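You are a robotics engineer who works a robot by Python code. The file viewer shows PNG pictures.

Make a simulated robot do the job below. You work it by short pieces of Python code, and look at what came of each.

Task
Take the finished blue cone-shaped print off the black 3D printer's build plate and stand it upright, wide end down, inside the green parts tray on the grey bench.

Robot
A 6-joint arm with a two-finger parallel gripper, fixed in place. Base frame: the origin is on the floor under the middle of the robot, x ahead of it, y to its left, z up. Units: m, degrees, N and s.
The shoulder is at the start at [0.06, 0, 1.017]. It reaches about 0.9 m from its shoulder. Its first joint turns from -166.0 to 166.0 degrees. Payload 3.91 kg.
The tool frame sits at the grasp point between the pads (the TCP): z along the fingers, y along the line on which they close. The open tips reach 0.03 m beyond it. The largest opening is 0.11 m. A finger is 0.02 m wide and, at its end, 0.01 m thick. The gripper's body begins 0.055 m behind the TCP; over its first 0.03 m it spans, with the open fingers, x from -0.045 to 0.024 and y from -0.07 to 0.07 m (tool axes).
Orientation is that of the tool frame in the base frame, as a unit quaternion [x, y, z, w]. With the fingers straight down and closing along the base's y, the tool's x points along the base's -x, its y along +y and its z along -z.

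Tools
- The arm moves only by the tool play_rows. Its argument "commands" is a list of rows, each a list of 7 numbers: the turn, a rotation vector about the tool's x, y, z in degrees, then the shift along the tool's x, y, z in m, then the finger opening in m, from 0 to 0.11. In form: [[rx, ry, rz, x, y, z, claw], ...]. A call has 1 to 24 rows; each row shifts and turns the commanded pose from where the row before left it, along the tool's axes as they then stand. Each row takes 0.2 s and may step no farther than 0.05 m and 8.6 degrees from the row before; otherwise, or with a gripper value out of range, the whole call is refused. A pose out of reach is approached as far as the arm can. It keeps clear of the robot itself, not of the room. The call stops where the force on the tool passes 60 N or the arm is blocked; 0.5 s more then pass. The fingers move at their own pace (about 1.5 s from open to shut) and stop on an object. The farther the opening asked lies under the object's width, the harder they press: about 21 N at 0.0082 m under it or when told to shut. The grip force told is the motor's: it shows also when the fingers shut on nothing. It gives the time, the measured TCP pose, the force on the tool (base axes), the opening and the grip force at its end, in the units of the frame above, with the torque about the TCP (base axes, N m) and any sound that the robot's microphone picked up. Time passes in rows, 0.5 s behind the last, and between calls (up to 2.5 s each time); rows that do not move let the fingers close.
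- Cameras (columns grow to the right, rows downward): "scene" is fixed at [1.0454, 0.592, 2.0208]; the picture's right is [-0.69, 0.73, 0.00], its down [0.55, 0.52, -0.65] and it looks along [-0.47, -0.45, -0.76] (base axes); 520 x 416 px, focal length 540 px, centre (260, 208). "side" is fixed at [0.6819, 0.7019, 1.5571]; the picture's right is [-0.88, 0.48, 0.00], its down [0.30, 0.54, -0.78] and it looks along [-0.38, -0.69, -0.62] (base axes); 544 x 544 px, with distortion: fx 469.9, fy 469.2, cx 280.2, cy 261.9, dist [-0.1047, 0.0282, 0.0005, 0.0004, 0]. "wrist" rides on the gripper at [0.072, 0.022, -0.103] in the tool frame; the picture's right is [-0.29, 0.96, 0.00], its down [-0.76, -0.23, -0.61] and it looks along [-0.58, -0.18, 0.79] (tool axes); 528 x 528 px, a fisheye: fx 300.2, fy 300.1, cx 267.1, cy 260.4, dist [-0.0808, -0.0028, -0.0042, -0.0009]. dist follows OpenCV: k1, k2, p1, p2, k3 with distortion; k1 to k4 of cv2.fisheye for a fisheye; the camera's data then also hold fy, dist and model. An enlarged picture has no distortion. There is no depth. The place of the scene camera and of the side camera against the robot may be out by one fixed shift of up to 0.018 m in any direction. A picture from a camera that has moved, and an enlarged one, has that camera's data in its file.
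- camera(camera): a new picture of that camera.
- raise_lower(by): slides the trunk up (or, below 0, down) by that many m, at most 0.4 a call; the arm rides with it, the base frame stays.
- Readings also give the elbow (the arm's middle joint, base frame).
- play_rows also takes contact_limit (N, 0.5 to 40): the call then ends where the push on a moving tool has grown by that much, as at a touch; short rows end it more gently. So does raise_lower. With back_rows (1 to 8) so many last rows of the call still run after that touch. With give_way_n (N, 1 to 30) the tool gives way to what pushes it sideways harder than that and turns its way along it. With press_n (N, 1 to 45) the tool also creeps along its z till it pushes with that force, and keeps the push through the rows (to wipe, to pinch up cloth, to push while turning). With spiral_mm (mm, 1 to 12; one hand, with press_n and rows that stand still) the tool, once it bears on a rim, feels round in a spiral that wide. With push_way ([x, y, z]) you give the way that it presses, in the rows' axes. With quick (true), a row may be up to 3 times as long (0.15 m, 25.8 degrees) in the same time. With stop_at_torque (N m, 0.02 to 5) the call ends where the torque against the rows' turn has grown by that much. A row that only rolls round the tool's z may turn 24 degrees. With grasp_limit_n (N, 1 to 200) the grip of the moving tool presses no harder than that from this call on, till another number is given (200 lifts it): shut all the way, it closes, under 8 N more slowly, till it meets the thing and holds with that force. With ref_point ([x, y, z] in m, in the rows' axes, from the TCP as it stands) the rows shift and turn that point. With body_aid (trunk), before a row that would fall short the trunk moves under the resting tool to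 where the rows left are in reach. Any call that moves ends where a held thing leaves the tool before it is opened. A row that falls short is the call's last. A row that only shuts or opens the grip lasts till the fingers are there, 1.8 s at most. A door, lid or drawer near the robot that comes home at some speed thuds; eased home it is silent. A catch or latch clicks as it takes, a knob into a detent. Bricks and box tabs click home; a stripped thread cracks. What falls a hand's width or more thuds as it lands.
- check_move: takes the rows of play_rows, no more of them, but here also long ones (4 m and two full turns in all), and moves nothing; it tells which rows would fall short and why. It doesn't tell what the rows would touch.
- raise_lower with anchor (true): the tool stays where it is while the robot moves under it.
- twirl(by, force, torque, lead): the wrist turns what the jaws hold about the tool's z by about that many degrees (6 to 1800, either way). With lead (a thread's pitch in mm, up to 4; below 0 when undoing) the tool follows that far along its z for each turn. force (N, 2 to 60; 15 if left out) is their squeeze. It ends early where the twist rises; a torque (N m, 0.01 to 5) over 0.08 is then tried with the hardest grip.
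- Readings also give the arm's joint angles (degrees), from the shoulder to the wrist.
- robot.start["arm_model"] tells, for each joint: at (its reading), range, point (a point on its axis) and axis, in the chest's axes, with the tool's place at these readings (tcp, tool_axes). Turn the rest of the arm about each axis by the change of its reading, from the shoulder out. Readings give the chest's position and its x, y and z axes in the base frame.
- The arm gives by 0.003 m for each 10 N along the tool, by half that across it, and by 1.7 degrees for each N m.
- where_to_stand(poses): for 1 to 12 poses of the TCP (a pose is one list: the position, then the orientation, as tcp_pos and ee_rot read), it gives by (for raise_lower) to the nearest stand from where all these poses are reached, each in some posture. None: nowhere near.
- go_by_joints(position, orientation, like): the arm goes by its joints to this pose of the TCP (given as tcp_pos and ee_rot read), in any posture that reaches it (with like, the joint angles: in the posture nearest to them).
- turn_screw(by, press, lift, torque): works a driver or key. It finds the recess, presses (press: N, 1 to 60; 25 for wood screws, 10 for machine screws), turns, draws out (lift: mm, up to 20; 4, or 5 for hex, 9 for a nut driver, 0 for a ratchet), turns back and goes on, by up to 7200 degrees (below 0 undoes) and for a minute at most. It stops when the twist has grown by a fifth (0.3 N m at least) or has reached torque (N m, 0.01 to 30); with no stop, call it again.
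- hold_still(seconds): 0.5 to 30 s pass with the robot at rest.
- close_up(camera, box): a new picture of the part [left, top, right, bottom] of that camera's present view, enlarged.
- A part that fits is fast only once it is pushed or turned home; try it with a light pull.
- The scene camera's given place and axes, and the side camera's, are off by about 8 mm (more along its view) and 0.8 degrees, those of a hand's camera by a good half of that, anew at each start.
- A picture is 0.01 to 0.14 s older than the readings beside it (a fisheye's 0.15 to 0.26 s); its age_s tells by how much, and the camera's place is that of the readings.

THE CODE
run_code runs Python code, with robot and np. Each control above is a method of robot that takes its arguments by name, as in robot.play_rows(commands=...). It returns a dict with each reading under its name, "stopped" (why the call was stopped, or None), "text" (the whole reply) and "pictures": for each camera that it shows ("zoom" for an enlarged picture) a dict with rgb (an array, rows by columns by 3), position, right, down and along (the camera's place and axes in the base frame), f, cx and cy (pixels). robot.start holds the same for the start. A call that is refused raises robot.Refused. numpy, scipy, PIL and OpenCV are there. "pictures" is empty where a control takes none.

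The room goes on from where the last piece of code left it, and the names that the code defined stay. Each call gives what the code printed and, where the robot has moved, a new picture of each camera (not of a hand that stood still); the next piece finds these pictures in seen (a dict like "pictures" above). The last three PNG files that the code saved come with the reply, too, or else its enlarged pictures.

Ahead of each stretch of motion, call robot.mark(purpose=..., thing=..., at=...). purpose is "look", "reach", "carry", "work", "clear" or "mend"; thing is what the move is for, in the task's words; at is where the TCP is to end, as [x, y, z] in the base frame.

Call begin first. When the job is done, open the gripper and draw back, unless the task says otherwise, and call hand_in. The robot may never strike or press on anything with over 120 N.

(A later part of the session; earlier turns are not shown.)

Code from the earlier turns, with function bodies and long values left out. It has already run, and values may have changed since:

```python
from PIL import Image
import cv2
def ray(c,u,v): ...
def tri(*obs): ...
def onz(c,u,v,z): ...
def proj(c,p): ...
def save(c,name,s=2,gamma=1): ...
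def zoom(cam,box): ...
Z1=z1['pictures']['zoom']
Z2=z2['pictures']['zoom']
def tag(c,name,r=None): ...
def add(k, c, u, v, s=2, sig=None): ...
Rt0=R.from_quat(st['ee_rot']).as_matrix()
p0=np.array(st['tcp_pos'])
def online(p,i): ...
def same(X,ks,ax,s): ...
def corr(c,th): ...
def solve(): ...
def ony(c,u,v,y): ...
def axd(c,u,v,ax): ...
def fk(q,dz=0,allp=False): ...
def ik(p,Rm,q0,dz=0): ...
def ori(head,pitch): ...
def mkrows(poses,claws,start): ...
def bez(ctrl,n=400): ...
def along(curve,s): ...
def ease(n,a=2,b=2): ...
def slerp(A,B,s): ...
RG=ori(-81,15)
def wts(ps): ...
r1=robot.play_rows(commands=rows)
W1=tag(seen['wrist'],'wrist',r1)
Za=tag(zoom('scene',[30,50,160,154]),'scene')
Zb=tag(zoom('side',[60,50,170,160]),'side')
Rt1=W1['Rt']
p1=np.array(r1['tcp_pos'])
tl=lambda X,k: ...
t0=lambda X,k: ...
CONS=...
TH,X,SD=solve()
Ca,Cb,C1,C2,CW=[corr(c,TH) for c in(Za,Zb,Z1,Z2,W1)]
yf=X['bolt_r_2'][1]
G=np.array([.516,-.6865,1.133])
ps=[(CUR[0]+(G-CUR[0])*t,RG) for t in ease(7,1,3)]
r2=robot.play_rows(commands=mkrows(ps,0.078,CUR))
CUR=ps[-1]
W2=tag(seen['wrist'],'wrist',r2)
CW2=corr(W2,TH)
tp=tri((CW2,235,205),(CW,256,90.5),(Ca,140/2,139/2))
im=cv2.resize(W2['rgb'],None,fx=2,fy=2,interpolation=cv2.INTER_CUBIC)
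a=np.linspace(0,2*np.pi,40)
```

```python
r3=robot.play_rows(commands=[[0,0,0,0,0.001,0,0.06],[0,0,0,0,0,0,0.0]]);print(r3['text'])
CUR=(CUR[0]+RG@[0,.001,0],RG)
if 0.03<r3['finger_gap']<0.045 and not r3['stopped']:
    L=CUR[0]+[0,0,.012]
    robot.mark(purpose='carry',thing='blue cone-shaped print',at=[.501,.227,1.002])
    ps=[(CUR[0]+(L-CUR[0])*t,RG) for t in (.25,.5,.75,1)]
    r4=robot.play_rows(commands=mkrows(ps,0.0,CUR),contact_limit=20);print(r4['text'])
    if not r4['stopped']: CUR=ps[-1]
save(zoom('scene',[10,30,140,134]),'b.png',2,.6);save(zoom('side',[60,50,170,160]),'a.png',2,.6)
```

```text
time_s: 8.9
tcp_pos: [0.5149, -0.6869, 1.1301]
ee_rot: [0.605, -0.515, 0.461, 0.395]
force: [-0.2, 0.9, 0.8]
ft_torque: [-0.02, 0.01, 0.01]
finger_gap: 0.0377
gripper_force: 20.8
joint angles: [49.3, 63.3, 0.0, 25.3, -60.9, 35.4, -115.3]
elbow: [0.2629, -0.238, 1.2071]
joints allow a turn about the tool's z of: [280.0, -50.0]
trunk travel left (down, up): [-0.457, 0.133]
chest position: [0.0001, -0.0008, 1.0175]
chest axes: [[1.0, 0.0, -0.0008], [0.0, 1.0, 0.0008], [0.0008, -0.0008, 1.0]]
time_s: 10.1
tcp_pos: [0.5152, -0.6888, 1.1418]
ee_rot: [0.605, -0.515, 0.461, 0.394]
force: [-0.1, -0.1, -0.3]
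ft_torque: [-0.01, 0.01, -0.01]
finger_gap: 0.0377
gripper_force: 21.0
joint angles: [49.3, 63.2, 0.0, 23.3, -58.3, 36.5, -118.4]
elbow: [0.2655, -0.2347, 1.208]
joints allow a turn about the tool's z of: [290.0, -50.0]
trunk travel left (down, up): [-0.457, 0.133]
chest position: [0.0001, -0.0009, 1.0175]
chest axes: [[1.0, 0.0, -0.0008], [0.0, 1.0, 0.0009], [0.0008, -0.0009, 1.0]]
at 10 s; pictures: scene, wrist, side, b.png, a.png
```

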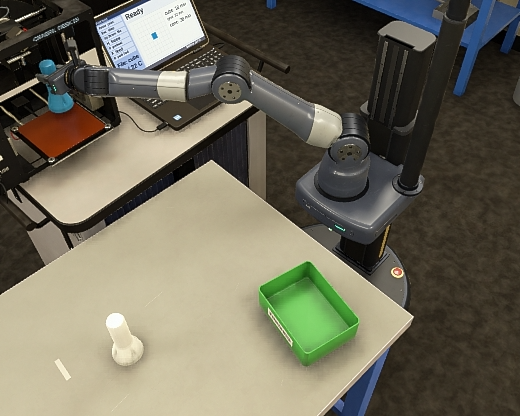

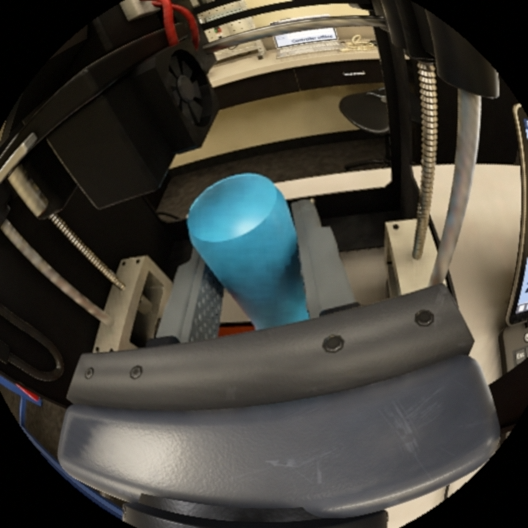

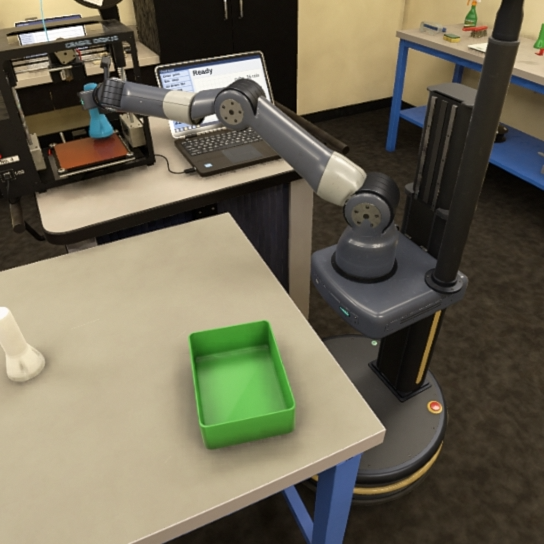

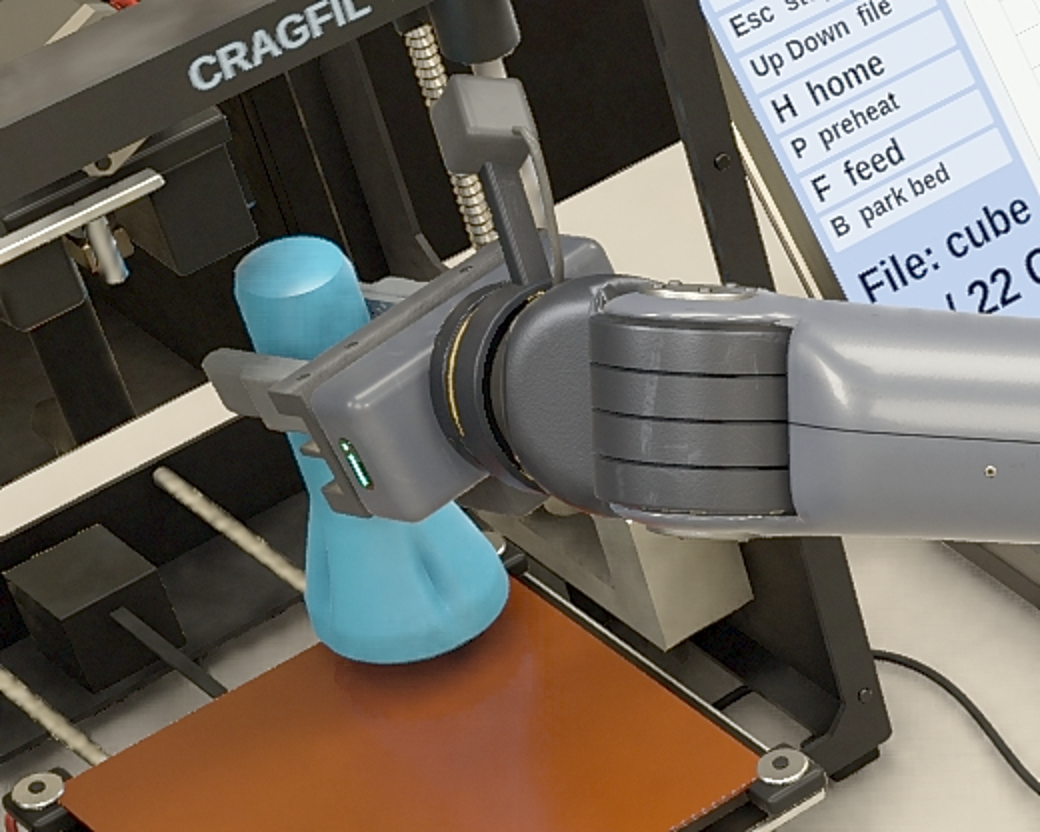

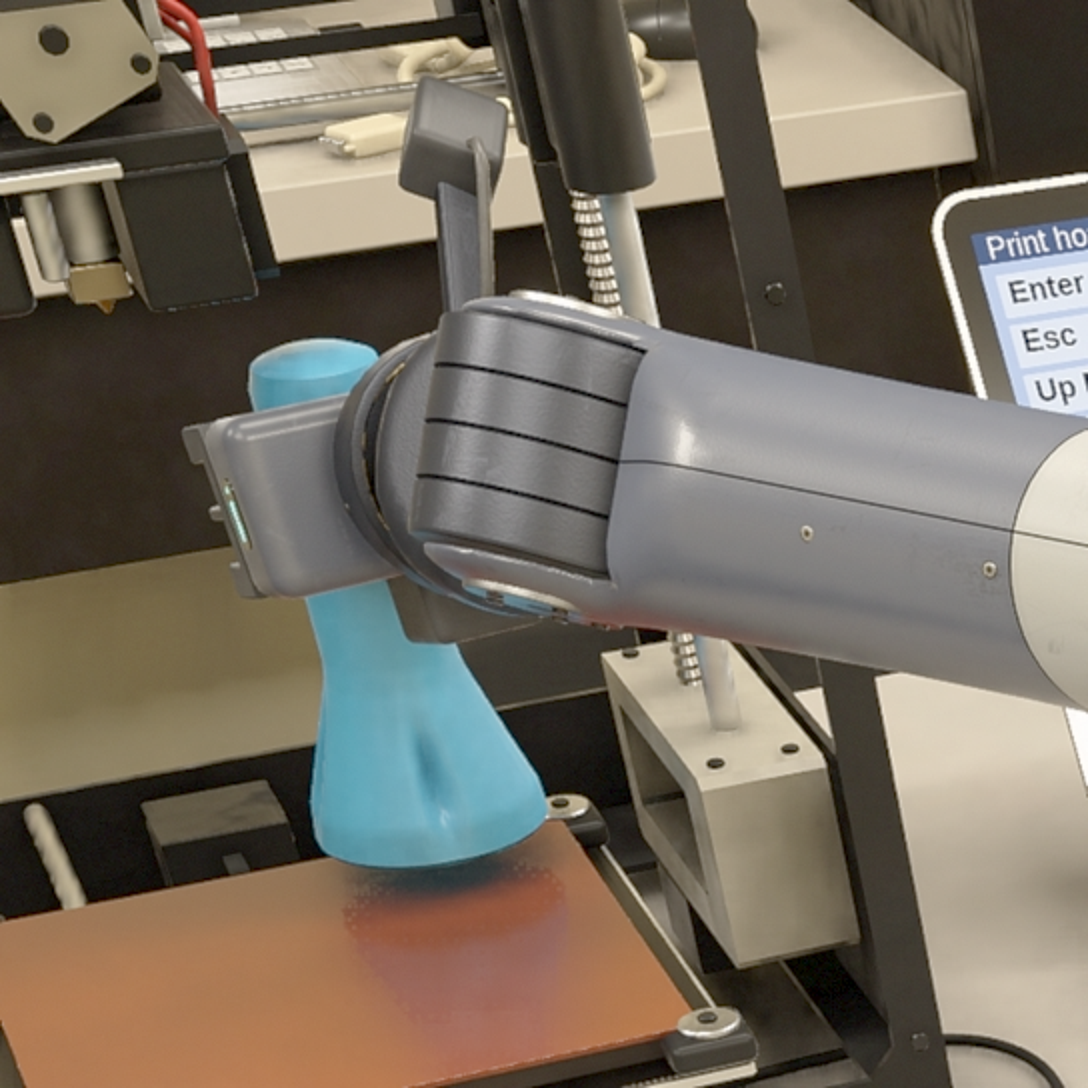

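```python
tc=np.mean([X[k] for k in('c1','c2','c3','c4')],0);print(tc)
E=np.array([tc[0]-.002,tc[1]+.002,1.022])
A=np.array([.501,-.50,1.15]);B=np.array([E[0],.10,1.125])
curve=np.vstack([bez([CUR[0],CUR[0]+[-.008,.06,.003],A-[0,.06,0],A]),bez([A,A+[0,.2,0],B-[0,.2,-.015],B]),bez([B,B+[0,.085,-.006],E+[0,0,.085],E])])
s=ease(24,2,3);PP=along(curve,s)
hd=lambda t:-81+41*(lambda u:u*u*(3-2*u))(np.clip((t-.17)/.70,0,1))
ps=[(p,ori(hd(t),15)) for p,t in zip(PP,s)]
rows=mkrows(ps,0.0,CUR);q=np.array(r4['joint angles']);ok=True
for (p,M),r in zip(ps,rows):
    q,e=ik(p,M,q);ok&=e<1e-4;print(p,q.round(0),round(np.linalg.norm(r[3:6]),4))
ck=robot.check_move(commands=rows)['text'];print(ck)
clear=curve[curve[:,1]<.175,2].min()-.115-tc[2];print('rim clearance',clear)
if ok and 'every row' in ck and clear>.025:
    robot.mark(purpose='carry',thing='blue cone-shaped print',at=[float(E[0]),float(E[1]),1.001])
    r5=robot.play_rows(commands=rows);print(r5['text']);CUR=ps[-1]
    save(zoom('scene',[240,240,400,368]),'b.png');save(zoom('side',[170,270,360,460]),'a.png')
```

```text
[0.5014 0.2272 0.951 ]
[ 0.5131 -0.6716  1.1457] [  49.   60.    0.   29.  -63.   36. -113.] 0.0152
[ 0.5095 -0.6415  1.147 ] [  47.   54.    0.   40.  -69.   35. -105.] 0.0304
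[ 0.5052 -0.5962  1.1485] [ 44.  48.   0.  51. -77.  36. -95.] 0.0456
[ 0.5023 -0.5507  1.1496] [ 41.  42.   0.  61. -82.  39. -88.] 0.0456
[ 0.501  -0.5052  1.15  ] [ 37.  38.   0.  68. -85.  42. -83.] 0.0456
[ 0.501  -0.4596  1.1499] [ 33.  33.   0.  75. -87.  45. -79.] 0.0456
[ 0.5009 -0.4141  1.1494] [ 29.  29.   0.  81. -88.  47. -76.] 0.0456
[ 0.5008 -0.3685  1.1486] [ 24.  26.   0.  87. -89.  49. -73.] 0.0456
[ 0.5007 -0.323   1.1475] [ 19.  22.   0.  92. -90.  51. -71.] 0.0456
[ 0.5005 -0.2775  1.1461] [ 14.  19.   0.  96. -90.  52. -69.] 0.0456
[ 0.5003 -0.2319  1.1445] [  8.  16.   0. 100. -90.  54. -68.] 0.0456
[ 0.5002 -0.1864  1.1425] [  2.  14.   0. 103. -90.  56. -67.] 0.0456
[ 0.5    -0.1409  1.1403] [ -4.  13.   0. 105. -89.  58. -66.] 0.0456
[ 0.4998 -0.0954  1.1379] [-11.  12.   0. 107. -88.  60. -65.] 0.0456
[ 0.4997 -0.05    1.1352] [-18.  12.   0. 107. -87.  63. -64.] 0.0456
[ 0.4996 -0.0045  1.1324] [-25.  13.   0. 106. -86.  66. -64.] 0.0456
[0.4995 0.041  1.1293] [-31.  15.   0. 105. -84.  69. -63.] 0.0456
[0.4994 0.0864 1.126 ] [-37.  18.   0. 102. -82.  73. -63.] 0.0456
[0.4994 0.1318 1.1221] [-42.  22.   0.  97. -80.  76. -63.] 0.0455
[0.4994 0.1763 1.1129] [-47.  27.   0.  92. -78.  80. -63.] 0.0455
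[0.4994 0.2131 1.0873] [-50.  33.   0.  88. -77.  82. -60.] 0.0448
[0.4994 0.2261 1.056 ] [-51.  37.   0.  88. -77.  82. -56.] 0.0339
[0.4994 0.2289 1.0334] [-51.  40.   0.  88. -77.  82. -53.] 0.0228
[0.4994 0.2292 1.022 ] [-51.  41.   0.  88. -78.  81. -51.] 0.0114
every row is in reach
rim clearance 0.04741053325836031
time_s: 15.9
tcp_pos: [0.4997, 0.2289, 1.0236]
ee_rot: [0.744, -0.273, 0.573, 0.207]
force: [0.5, -1.3, 0.2]
ft_torque: [0.03, 0.03, 0.02]
finger_gap: 0.0376
gripper_force: 21.1
joint angles: [-50.9, 40.6, 0.0, 88.4, -77.6, 81.3, -51.5]
elbow: [0.1949, 0.168, 1.3119]
joints allow a turn about the tool's z of: [220.0, -120.0]
trunk travel left (down, up): [-0.457, 0.133]
chest position: [0.001, 0.0012, 1.0163]
chest axes: [[1.0, 0.0, -0.0005], [0.0, 1.0, -0.0012], [0.0005, 0.0012, 1.0]]
at 16 s; pictures: scene, wrist, side, b.png, a.png
```

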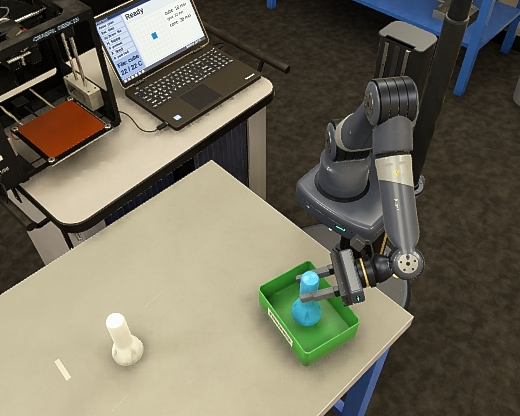

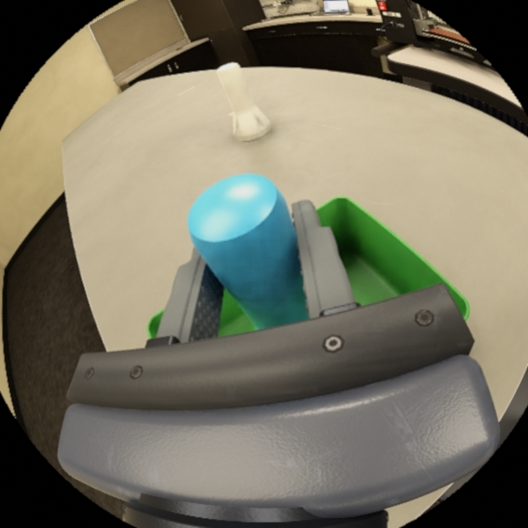

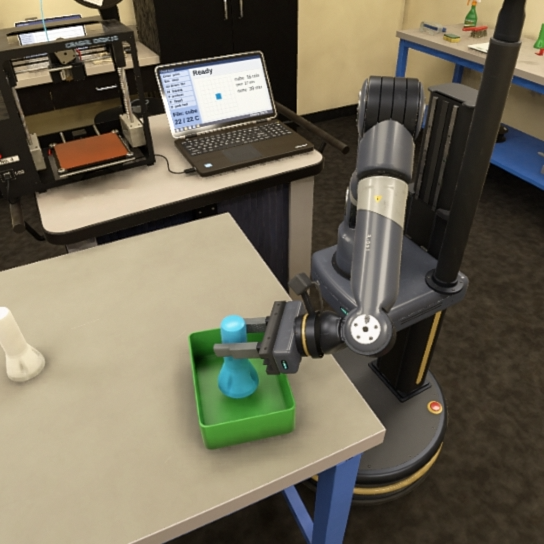

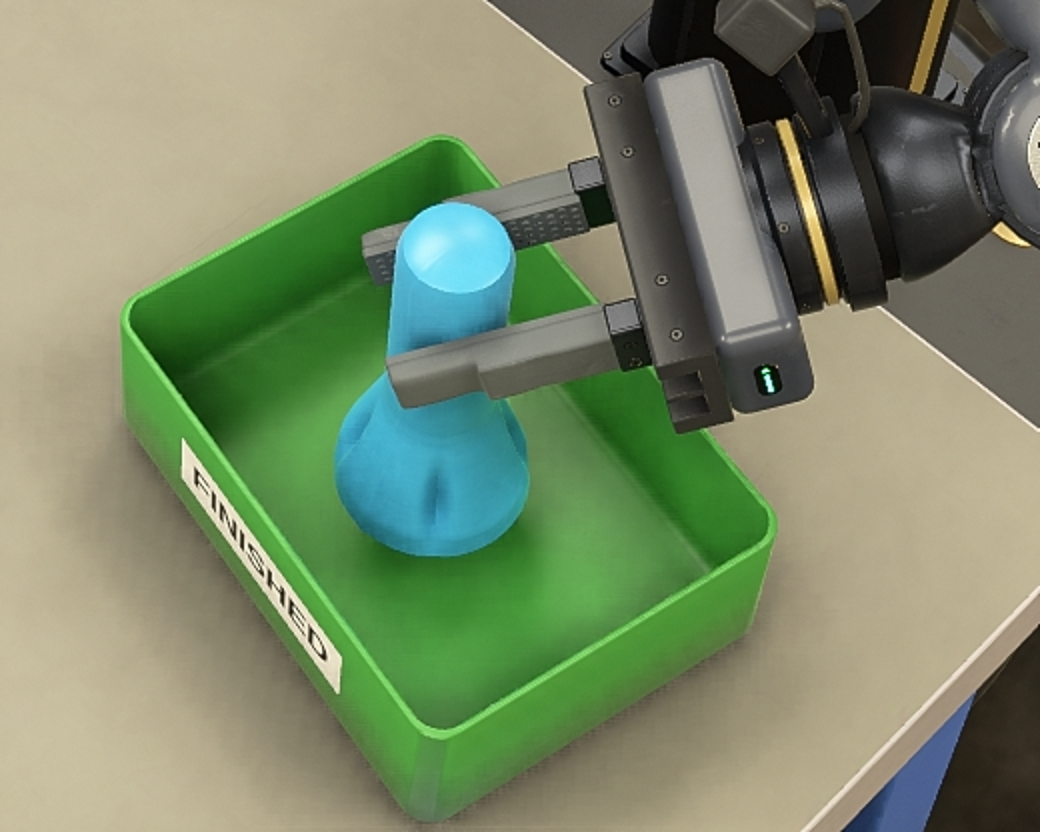

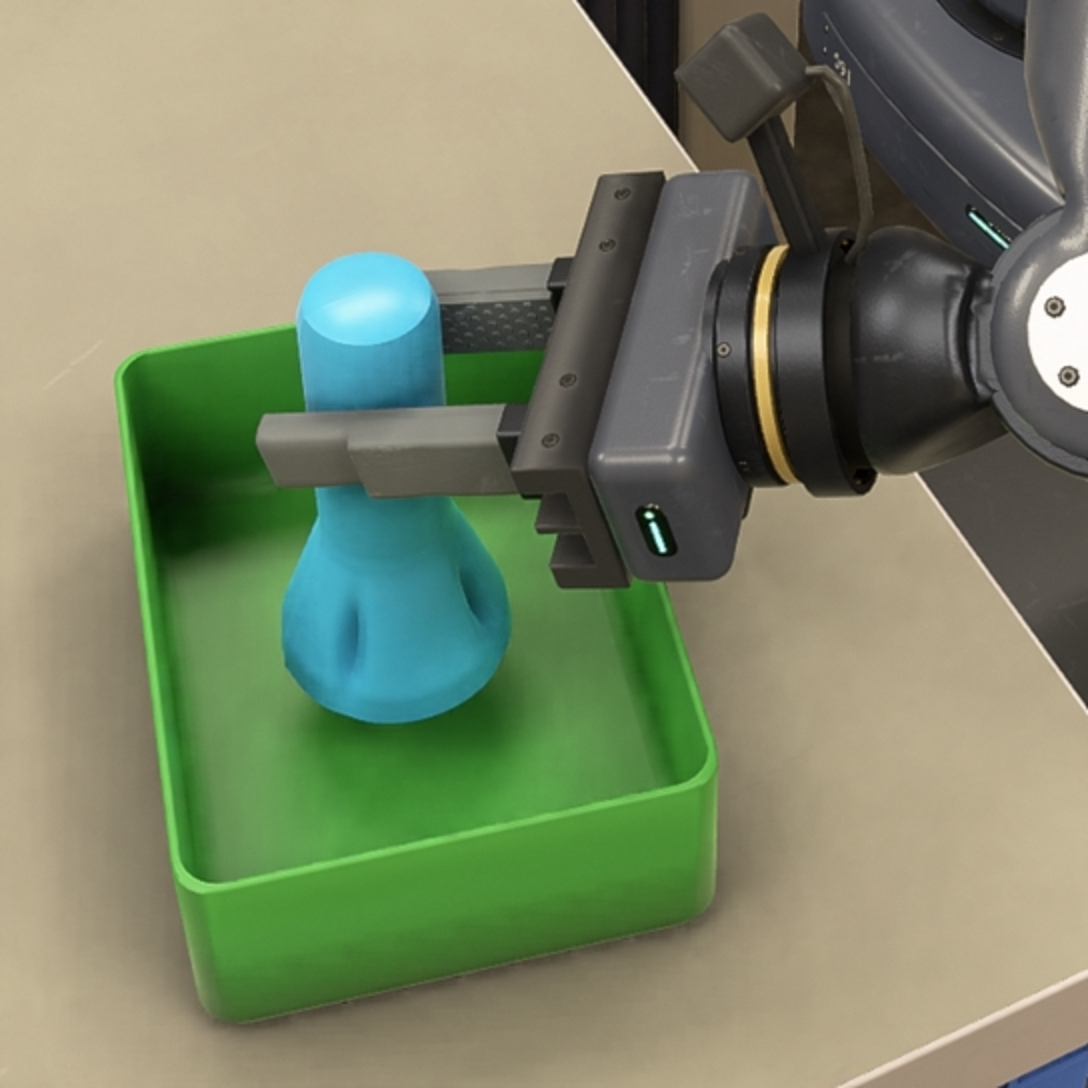

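```python
dzs=np.cumsum([.005]*3+[.002]*9)
ps=[(CUR[0]-[0,0,d],CUR[1]) for d in dzs]
r6=robot.play_rows(commands=mkrows(ps,0.0,CUR),contact_limit=3);print(r6['text'])
save(zoom('side',[170,270,360,460]),'a.png')
```

```text
time_s: 18.8
tcp_pos: [0.4986, 0.2276, 0.9946]
ee_rot: [0.744, -0.274, 0.572, 0.209]
force: [-0.8, -0.1, -1.4]
ft_torque: [-0.01, -0.04, -0.02]
finger_gap: 0.0376
gripper_force: 20.8
joint angles: [-51.0, 43.8, 0.0, 89.1, -78.2, 80.6, -47.7]
elbow: [0.2042, 0.1783, 1.2995]
joints allow a turn about the tool's z of: [220.0, -120.0]
trunk travel left (down, up): [-0.457, 0.133]
chest position: [0.001, 0.0013, 1.0163]
chest axes: [[1.0, 0.0, -0.0005], [0.0, 1.0, -0.0013], [0.0005, 0.0013, 1.0]]
stopped in row 12: the force on the tool changed by as much as was asked; the commanded pose now lies on the row's line, as far along as the tool got
at 19 s; pictures: scene, wrist, side, a.png
```

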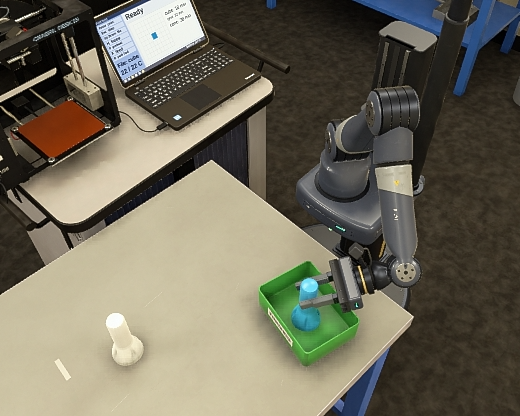

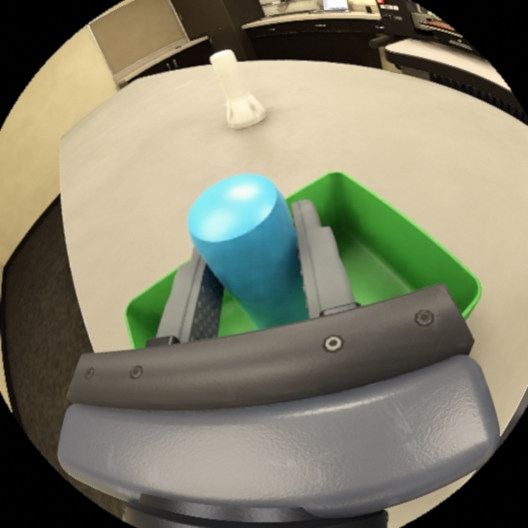

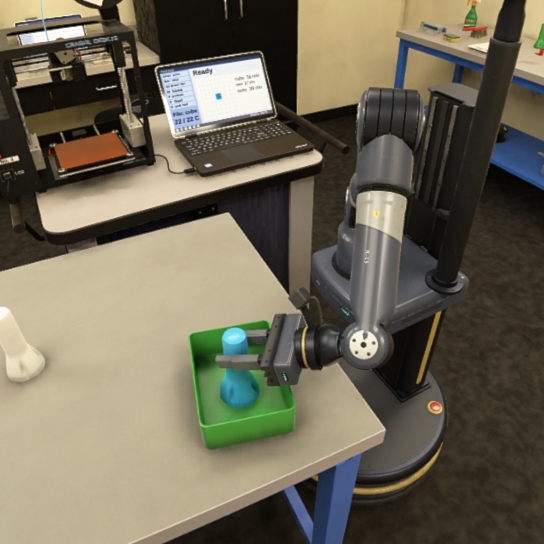

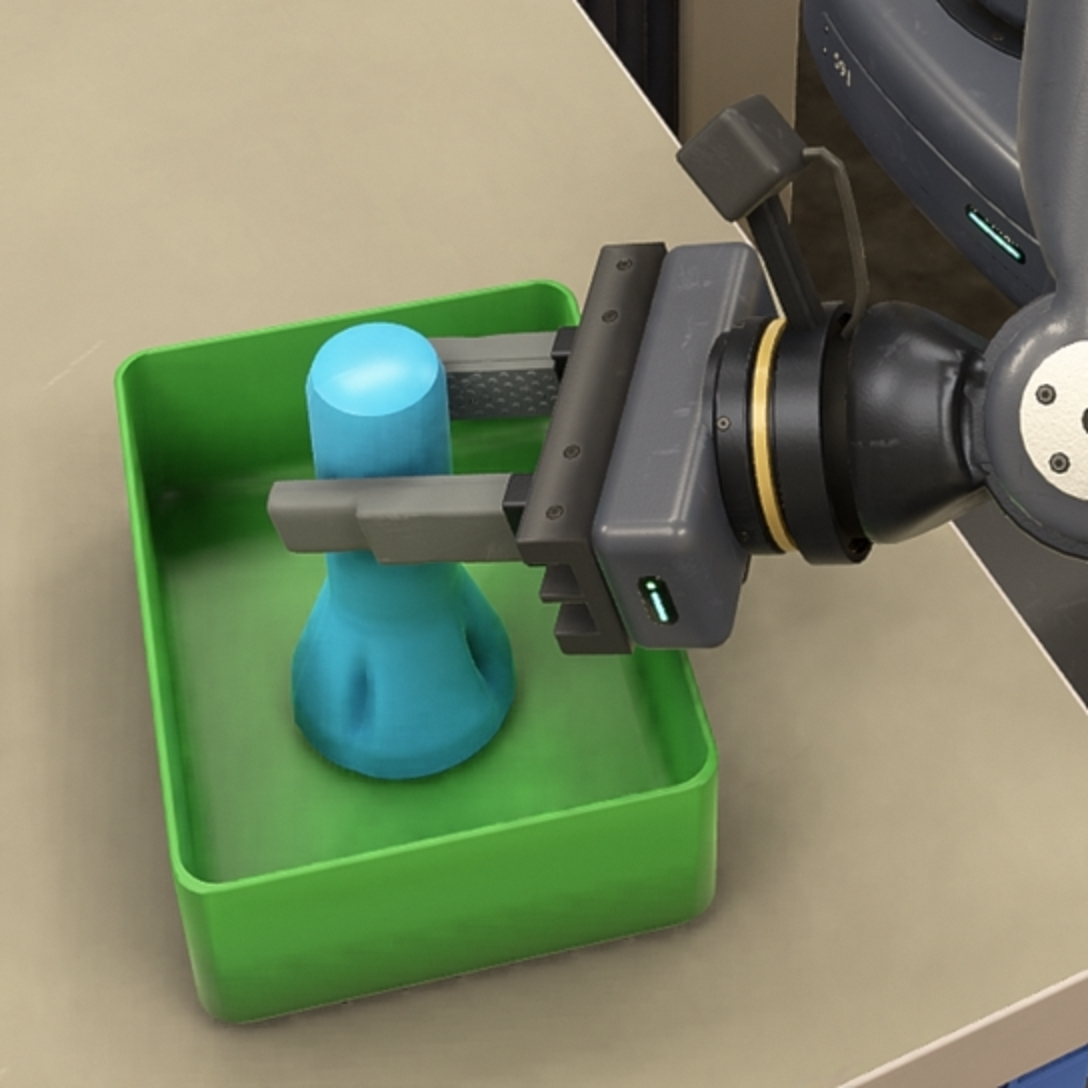

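```python
p=np.array(r6['tcp_pos']);M=CUR[1]
h=M[:,2].copy();h[2]=0;h/=np.linalg.norm(h)
F=p-0.08*h+[0,0,.13]
robot.mark(purpose='clear',thing='blue cone-shaped print',at=F.tolist())
ps=[(p+(F-p)*t,M) for t in ease(6,2,1)]
rows=[[0,0,0,0,0,0,0.08]]+mkrows(ps,0.08,(p,M))
r7=robot.play_rows(commands=rows);print(r7['text'])
Zc=tag(zoom('scene',[240,240,400,368]),'scene');Zd=tag(zoom('side',[170,270,360,460]),'side')
save(Zc,'b.png');save(Zd,'a.png')
```

```text
time_s: 21.4
tcp_pos: [0.4383, 0.2786, 1.1261]
ee_rot: [0.747, -0.271, 0.571, 0.207]
force: [-0.2, 0.6, 0.9]
ft_torque: [0.0, -0.02, 0.0]
finger_gap: 0.0802
gripper_force: 0.0
joint angles: [-60.8, 32.0, 0.0, 81.6, -71.8, 93.5, -64.4]
elbow: [0.1399, 0.1452, 1.3412]
joints allow a turn about the tool's z of: [230.0, -100.0]
trunk travel left (down, up): [-0.457, 0.133]
chest position: [0.0008, 0.0012, 1.0163]
chest axes: [[1.0, 0.0, -0.0003], [0.0, 1.0, -0.0013], [0.0003, 0.0013, 1.0]]
at 21 s; pictures: scene, wrist, side, b.png, a.png
```

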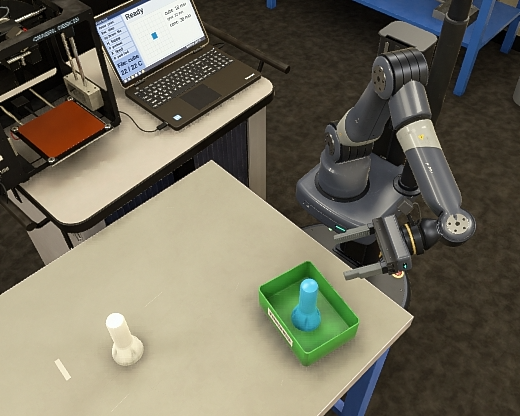

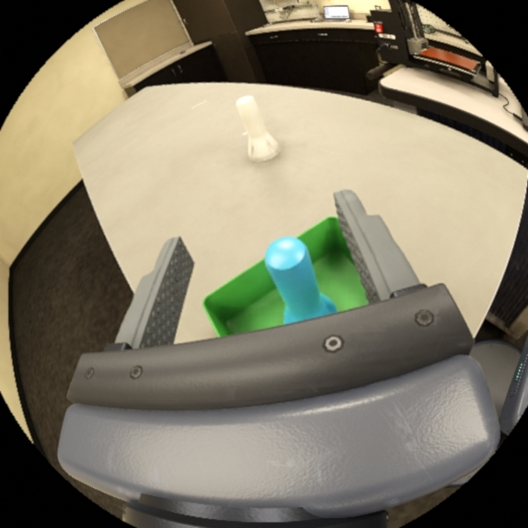

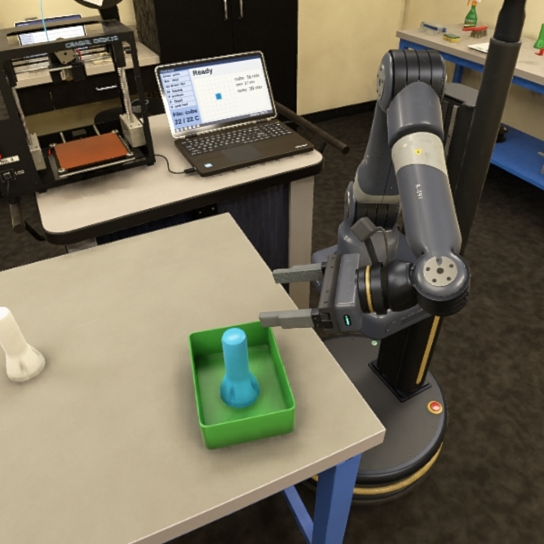

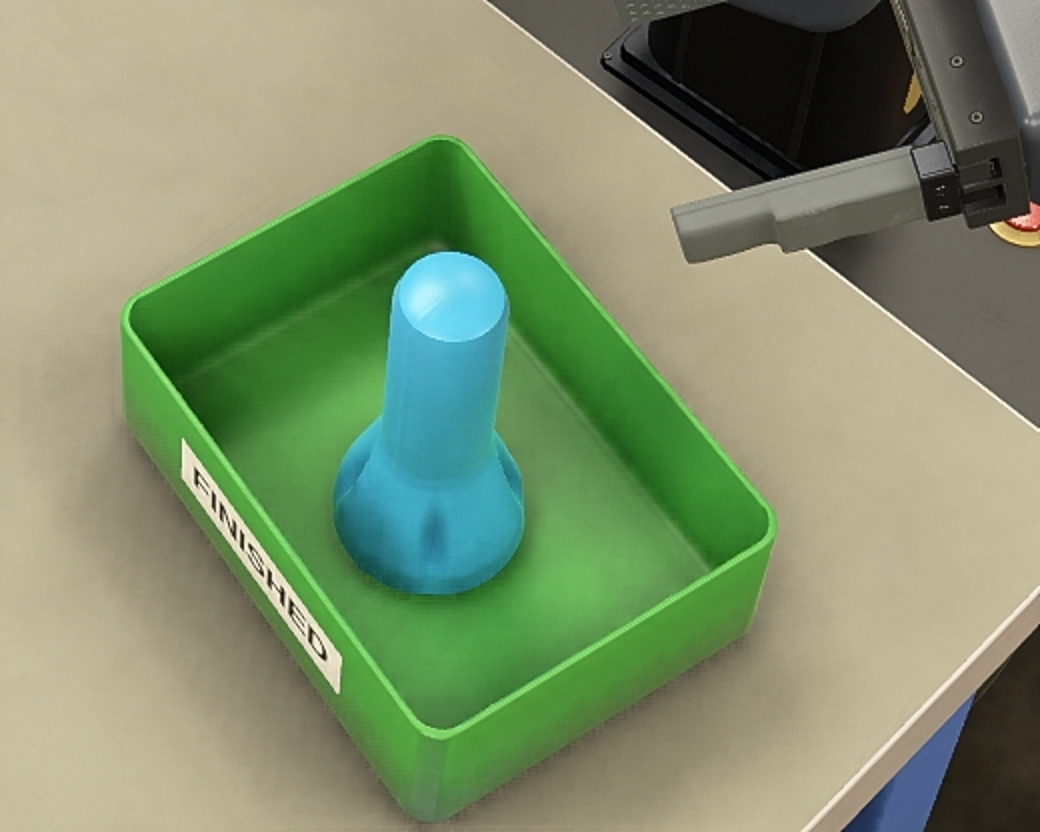

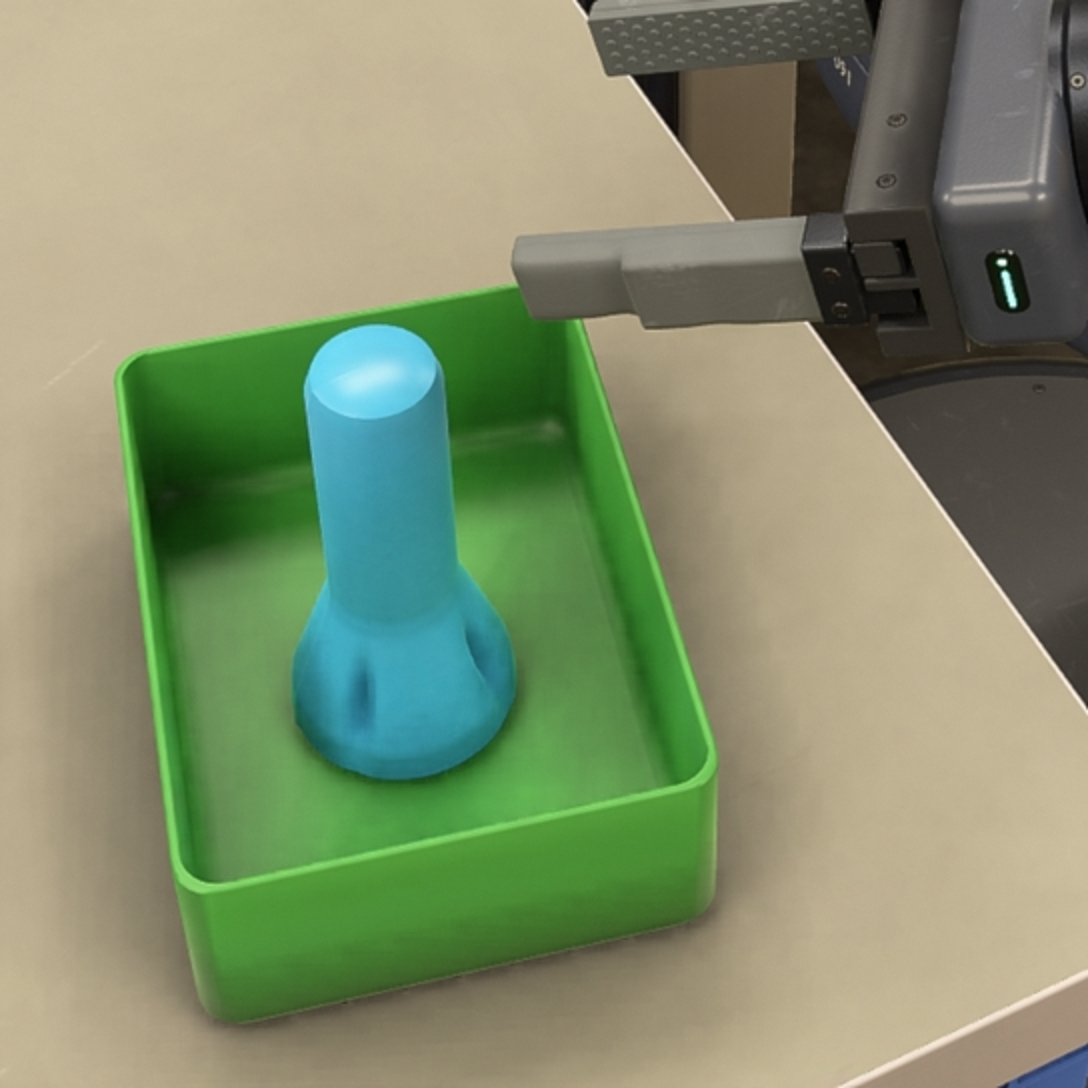

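Request:
hand_in()

```text
Handed in.
```

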